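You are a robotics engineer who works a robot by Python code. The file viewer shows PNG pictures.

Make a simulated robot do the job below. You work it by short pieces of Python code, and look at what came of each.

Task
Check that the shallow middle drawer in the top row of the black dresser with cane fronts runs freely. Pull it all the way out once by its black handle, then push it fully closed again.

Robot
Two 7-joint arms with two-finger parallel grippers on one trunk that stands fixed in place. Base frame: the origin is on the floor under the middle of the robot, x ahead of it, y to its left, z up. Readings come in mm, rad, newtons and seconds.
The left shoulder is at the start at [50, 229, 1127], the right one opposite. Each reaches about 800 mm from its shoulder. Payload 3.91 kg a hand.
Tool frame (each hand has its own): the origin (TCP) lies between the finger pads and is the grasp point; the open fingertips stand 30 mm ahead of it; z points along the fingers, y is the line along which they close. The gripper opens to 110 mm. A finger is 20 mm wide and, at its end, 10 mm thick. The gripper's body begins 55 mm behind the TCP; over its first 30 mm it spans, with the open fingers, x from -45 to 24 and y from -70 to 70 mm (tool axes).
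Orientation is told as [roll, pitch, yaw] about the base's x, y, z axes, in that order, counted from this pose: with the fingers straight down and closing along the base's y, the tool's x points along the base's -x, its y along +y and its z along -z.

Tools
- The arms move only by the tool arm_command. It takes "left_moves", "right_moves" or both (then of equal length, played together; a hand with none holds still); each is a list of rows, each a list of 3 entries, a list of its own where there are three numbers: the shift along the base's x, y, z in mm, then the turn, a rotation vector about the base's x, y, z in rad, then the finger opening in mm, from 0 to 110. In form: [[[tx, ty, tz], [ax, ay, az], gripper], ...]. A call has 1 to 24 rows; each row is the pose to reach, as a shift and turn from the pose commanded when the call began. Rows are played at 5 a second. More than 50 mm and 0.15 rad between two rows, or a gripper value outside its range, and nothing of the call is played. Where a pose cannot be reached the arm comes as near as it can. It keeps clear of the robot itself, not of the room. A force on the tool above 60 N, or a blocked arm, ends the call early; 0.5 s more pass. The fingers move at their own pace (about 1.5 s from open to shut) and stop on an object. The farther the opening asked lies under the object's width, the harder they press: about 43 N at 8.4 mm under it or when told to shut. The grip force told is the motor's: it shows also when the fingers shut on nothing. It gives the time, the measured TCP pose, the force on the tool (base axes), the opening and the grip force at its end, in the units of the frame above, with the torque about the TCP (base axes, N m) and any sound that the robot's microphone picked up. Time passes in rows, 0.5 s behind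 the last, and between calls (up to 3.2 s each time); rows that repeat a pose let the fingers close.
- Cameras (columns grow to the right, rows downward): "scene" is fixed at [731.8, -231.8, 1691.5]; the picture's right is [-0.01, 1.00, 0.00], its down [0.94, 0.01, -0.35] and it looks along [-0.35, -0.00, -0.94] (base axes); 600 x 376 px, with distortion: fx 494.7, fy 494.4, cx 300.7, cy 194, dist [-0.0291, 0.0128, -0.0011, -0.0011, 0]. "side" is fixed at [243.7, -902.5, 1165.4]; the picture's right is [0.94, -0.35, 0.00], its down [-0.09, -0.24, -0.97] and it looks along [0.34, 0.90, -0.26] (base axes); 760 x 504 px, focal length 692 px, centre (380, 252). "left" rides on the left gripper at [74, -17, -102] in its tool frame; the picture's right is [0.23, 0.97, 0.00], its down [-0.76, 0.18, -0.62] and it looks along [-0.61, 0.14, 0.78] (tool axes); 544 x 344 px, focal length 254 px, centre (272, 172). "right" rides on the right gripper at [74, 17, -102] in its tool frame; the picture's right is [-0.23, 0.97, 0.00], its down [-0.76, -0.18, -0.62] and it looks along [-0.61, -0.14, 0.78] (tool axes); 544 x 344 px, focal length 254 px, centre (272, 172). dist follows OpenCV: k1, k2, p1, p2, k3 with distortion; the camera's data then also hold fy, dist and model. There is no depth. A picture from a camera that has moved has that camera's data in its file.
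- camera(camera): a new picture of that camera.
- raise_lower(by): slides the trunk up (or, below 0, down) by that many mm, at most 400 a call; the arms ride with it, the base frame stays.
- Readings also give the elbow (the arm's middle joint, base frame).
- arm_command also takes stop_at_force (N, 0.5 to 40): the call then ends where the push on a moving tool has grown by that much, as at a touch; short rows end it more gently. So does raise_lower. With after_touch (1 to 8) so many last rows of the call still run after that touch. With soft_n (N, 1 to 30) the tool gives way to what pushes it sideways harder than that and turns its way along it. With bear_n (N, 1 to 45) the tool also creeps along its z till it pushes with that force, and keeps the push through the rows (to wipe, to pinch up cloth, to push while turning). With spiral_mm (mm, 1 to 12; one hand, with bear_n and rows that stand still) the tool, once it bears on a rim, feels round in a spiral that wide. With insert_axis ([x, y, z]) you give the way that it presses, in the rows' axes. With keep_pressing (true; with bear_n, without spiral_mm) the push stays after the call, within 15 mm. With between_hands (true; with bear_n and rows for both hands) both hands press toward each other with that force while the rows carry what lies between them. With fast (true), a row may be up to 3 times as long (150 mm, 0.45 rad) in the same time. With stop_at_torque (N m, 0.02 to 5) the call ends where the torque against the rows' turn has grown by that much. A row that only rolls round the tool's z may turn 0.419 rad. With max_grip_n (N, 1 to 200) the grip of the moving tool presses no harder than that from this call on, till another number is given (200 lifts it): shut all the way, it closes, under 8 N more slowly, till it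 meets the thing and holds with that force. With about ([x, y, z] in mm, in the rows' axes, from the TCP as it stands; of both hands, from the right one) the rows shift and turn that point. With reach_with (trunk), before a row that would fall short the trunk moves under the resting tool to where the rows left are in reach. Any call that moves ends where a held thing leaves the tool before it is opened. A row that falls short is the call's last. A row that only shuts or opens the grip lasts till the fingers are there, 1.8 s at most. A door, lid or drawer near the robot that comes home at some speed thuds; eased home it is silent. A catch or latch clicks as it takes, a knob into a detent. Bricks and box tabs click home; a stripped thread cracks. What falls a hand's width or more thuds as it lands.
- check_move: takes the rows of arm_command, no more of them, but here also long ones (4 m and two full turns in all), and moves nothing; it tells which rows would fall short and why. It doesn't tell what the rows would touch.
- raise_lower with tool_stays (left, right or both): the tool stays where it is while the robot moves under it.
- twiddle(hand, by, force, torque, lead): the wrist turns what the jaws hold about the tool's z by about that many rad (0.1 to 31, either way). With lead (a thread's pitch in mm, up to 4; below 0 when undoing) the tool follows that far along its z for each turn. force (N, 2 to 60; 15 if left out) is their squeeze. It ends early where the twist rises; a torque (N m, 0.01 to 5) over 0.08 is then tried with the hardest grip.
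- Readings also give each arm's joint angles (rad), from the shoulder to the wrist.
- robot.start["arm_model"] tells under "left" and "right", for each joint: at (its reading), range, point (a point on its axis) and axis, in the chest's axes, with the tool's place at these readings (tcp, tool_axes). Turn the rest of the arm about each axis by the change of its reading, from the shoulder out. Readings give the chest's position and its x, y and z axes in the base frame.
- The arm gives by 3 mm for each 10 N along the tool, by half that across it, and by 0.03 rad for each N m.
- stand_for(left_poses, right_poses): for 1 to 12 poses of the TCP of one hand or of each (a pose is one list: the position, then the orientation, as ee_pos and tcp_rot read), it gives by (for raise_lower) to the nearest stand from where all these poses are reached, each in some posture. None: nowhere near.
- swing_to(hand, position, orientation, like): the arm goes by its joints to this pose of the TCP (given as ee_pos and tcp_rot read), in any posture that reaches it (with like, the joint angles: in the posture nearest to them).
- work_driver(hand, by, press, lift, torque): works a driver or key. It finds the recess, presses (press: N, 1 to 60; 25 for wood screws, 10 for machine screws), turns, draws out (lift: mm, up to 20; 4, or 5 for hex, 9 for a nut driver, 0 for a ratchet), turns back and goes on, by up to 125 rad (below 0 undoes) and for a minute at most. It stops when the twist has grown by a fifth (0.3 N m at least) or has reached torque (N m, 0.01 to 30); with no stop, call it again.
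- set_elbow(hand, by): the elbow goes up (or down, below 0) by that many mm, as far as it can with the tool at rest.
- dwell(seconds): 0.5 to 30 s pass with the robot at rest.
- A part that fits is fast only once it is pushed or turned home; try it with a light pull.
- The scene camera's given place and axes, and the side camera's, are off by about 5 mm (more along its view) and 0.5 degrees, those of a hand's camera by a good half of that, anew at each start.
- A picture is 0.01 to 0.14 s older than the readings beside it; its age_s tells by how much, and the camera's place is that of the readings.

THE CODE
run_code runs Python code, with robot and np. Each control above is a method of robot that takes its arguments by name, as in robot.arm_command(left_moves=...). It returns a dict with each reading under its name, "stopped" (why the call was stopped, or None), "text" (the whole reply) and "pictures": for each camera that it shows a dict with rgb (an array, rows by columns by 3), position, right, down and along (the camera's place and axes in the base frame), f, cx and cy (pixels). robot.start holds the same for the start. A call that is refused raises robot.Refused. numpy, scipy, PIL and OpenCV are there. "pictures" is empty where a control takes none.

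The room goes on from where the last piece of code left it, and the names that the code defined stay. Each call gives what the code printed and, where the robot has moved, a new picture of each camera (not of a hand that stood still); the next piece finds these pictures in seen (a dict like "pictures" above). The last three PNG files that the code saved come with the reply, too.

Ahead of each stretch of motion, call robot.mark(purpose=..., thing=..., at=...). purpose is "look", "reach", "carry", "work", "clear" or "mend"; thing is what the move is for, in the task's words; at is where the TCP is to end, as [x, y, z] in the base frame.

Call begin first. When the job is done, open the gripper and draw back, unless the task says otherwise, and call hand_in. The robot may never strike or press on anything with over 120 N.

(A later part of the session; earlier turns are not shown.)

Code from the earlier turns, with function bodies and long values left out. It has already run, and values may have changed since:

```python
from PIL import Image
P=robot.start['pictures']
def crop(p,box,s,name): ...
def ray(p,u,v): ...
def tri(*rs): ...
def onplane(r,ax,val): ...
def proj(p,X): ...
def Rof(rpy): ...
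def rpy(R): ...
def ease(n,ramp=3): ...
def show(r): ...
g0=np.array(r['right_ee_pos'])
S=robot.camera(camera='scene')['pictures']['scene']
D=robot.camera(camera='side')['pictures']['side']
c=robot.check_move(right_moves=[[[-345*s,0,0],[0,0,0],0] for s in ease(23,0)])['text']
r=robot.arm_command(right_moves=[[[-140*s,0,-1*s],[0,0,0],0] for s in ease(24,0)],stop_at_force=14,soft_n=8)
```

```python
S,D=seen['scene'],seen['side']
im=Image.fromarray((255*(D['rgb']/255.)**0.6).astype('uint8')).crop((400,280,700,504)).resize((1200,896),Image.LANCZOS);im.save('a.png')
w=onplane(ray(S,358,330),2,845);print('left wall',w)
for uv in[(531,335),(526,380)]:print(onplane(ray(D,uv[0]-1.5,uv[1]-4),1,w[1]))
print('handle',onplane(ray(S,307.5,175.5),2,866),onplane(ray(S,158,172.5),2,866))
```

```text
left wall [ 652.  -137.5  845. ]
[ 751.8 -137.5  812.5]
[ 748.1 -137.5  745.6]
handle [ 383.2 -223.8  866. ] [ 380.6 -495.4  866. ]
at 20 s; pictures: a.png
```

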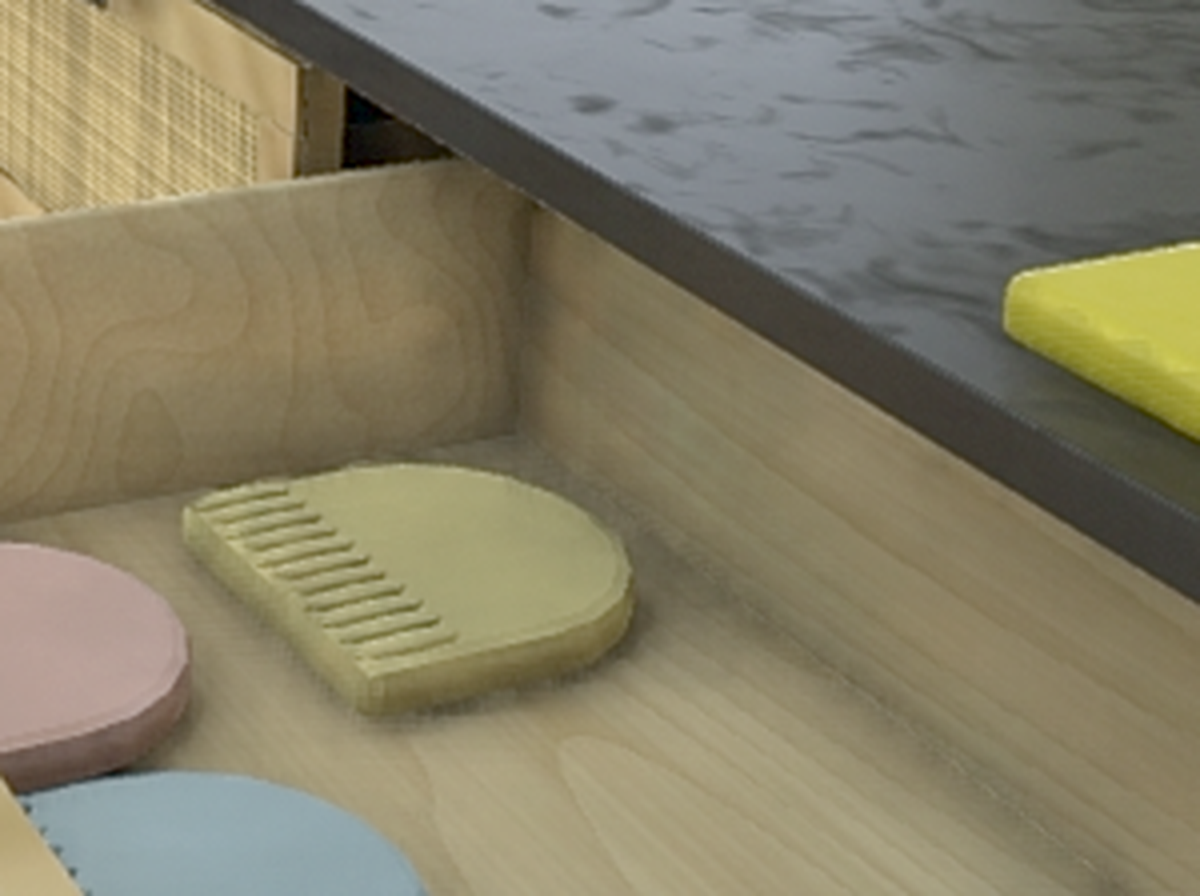

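```python
robot.mark(purpose='work',thing='middle top drawer, pushed closed',at=g0.tolist())
r=robot.arm_command(right_moves=[[[258*s,0,0],[0,0,0],0] for s in ease(18,3)],soft_n=8);show(r)
if r['stopped'] is None:
    d=g0[0]-r['right_ee_pos'][0]+7
    r=robot.arm_command(right_moves=[[[d*s,0,0],[0,0,0],0] for s in ease(9,0)],stop_at_force=12);show(r)
print('out',g0[0]-r['right_ee_pos'][0])
```

```text
{'stopped': None, 't': 24.4, 'right_ee_pos': [620.2, -362.3, 861.0], 'right_tcp_rot': [1.578, 0.0, -1.568], 'right_ft_force': [-3.1, 0.3, 0.7], 'right_wrist_torque': [-0.48, 0.03, 0.1], 'right_gripper_width': 10.3, 'right_gripper_force': 42.9, 'right_joint angles': [0.213, 0.415, -0.049, 1.447, -2.623, 0.072, -1.672], 'right_elbow': [131.3, -353.3, 853.6], "right joints allow a turn about the tool's z of": [5.061, -1.571], 'chest position': [0.5, -0.5, 1126.6]}
[]
{'stopped': "stopped in row 9 (right hand): the force on the tool changed by as much as was asked; the commanded pose now lies on the row's line, as far along as the tool got", 't': 26.9, 'right_ee_pos': [643.4, -363.0, 860.5], 'right_tcp_rot': [1.578, -0.001, -1.567], 'right_ft_force': [-5.4, 0.8, 0.8], 'right_wrist_torque': [-0.35, 0.04, -0.09], 'right_gripper_width': 10.9, 'right_gripper_force': 43.2, 'right_joint angles': [0.302, 0.424, -0.105, 1.34, -2.606, 0.042, -1.67], 'right_elbow': [152.2, -357.3, 859.9], "right joints allow a turn about the tool's z of": [5.76, -1.571], 'chest position': [-0.2, -0.1, 1126.4]}
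['heard: thud', "stopped in row 9 (right hand): the force on the tool changed by as much as was asked; the commanded pose now lies on the row's line, as far along as the tool got"]
out -0.2999999999999545
at 27 s; pictures: scene, right, side
```

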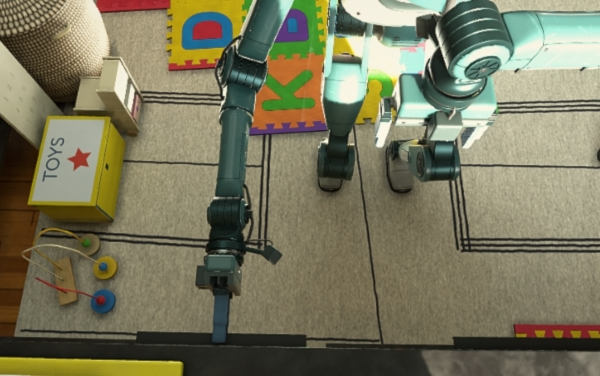

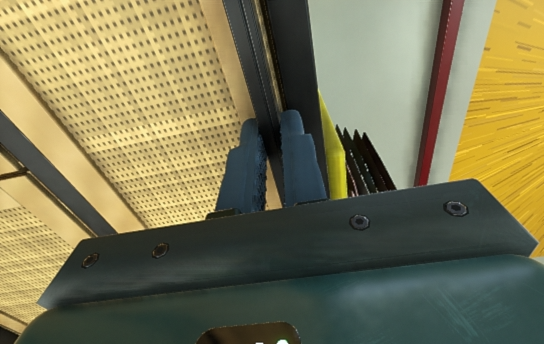

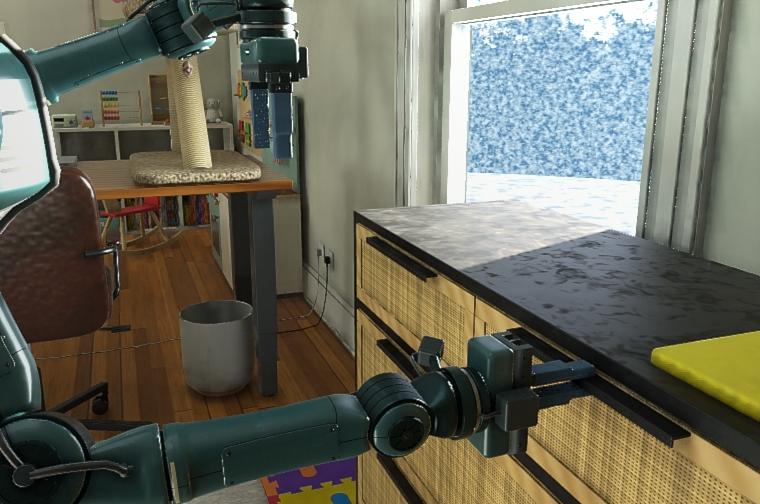

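```python
robot.mark(purpose='clear',thing='black handle of the middle top drawer',at=[523,-363,861])
rows=[[[0,0,0],[0,0,0],36]]+[[[-120*s,0,0],[0,0,0],float(36+44*s)] for s in ease(7,3)]
r=robot.arm_command(right_moves=rows);show(r)
S=robot.camera(camera='scene')['pictures']['scene'];D=robot.camera(camera='side')['pictures']['side']
a=np.hstack([P['side']['rgb'][400:460,640:710],D['rgb'][400:460,640:710]])
Image.fromarray(a).resize((1260,540),Image.LANCZOS).save('a.png')
for q in(P['scene'],S):print(q['rgb'][328:340,270:300].mean(axis=(1,2)).round())
```

```text
{'stopped': None, 't': 30.6, 'right_ee_pos': [525.4, -362.6, 860.5], 'right_tcp_rot': [1.577, 0.011, -1.566], 'right_ft_force': [-0.4, 0.1, -0.2], 'right_wrist_torque': [0.04, 0.04, 0.04], 'right_gripper_width': 80.1, 'right_gripper_force': 0.0, 'right_joint angles': [-0.12, 0.374, 0.127, 1.787, -2.421, 0.127, -1.89], 'right_elbow': [33.6, -342.0, 840.3], "right joints allow a turn about the tool's z of": [1.92, -1.571], 'chest position': [-0.1, -0.0, 1126.3]}
[]
[108. 107. 105. 107. 110. 110.  56.  29.  30.  31.  30.  30.]
[107. 106. 104. 105. 108. 109.  56.  31.  31.  32.  31.  31.]
at 31 s; pictures: scene, right, side, a.png
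```

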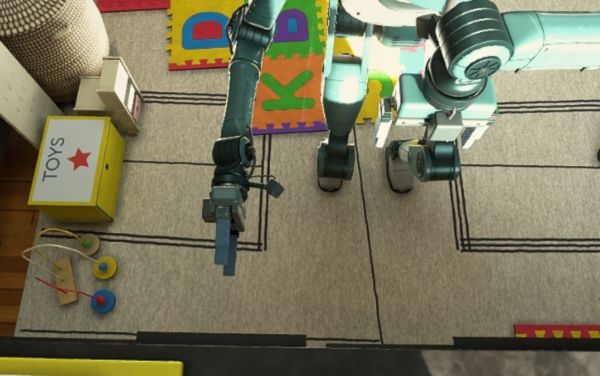

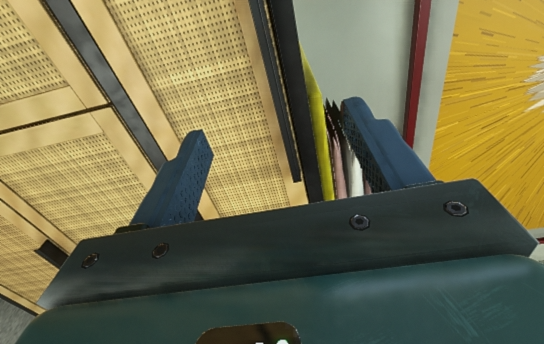

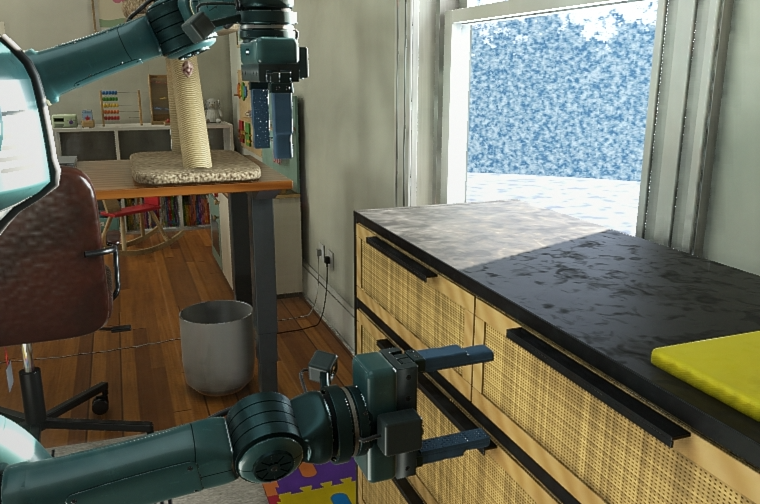

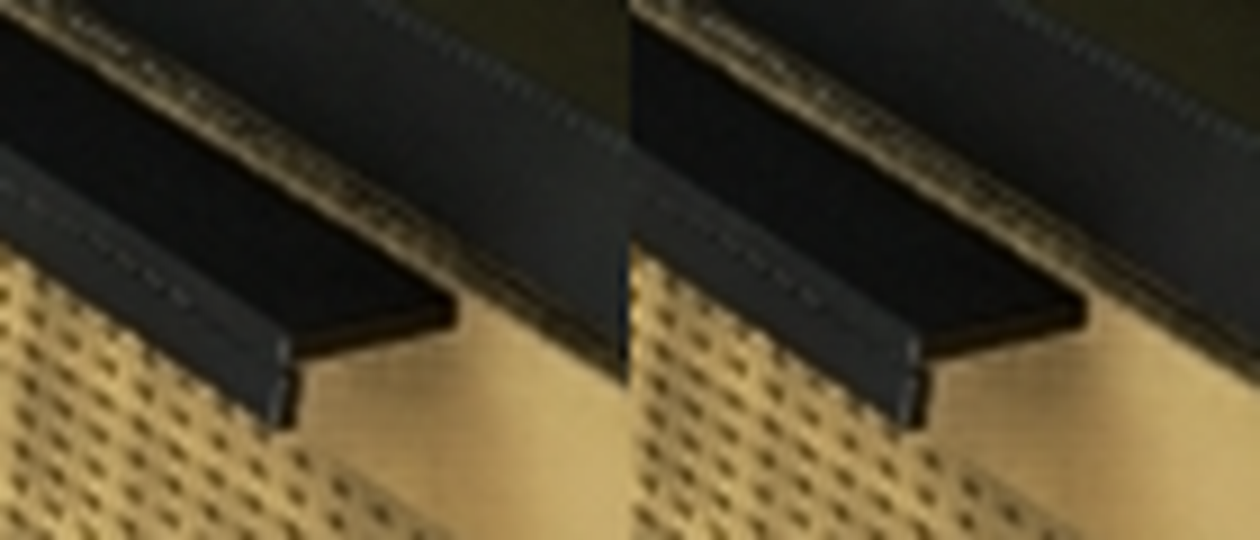

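Request:
hand_in()

```text
Handed in.
```

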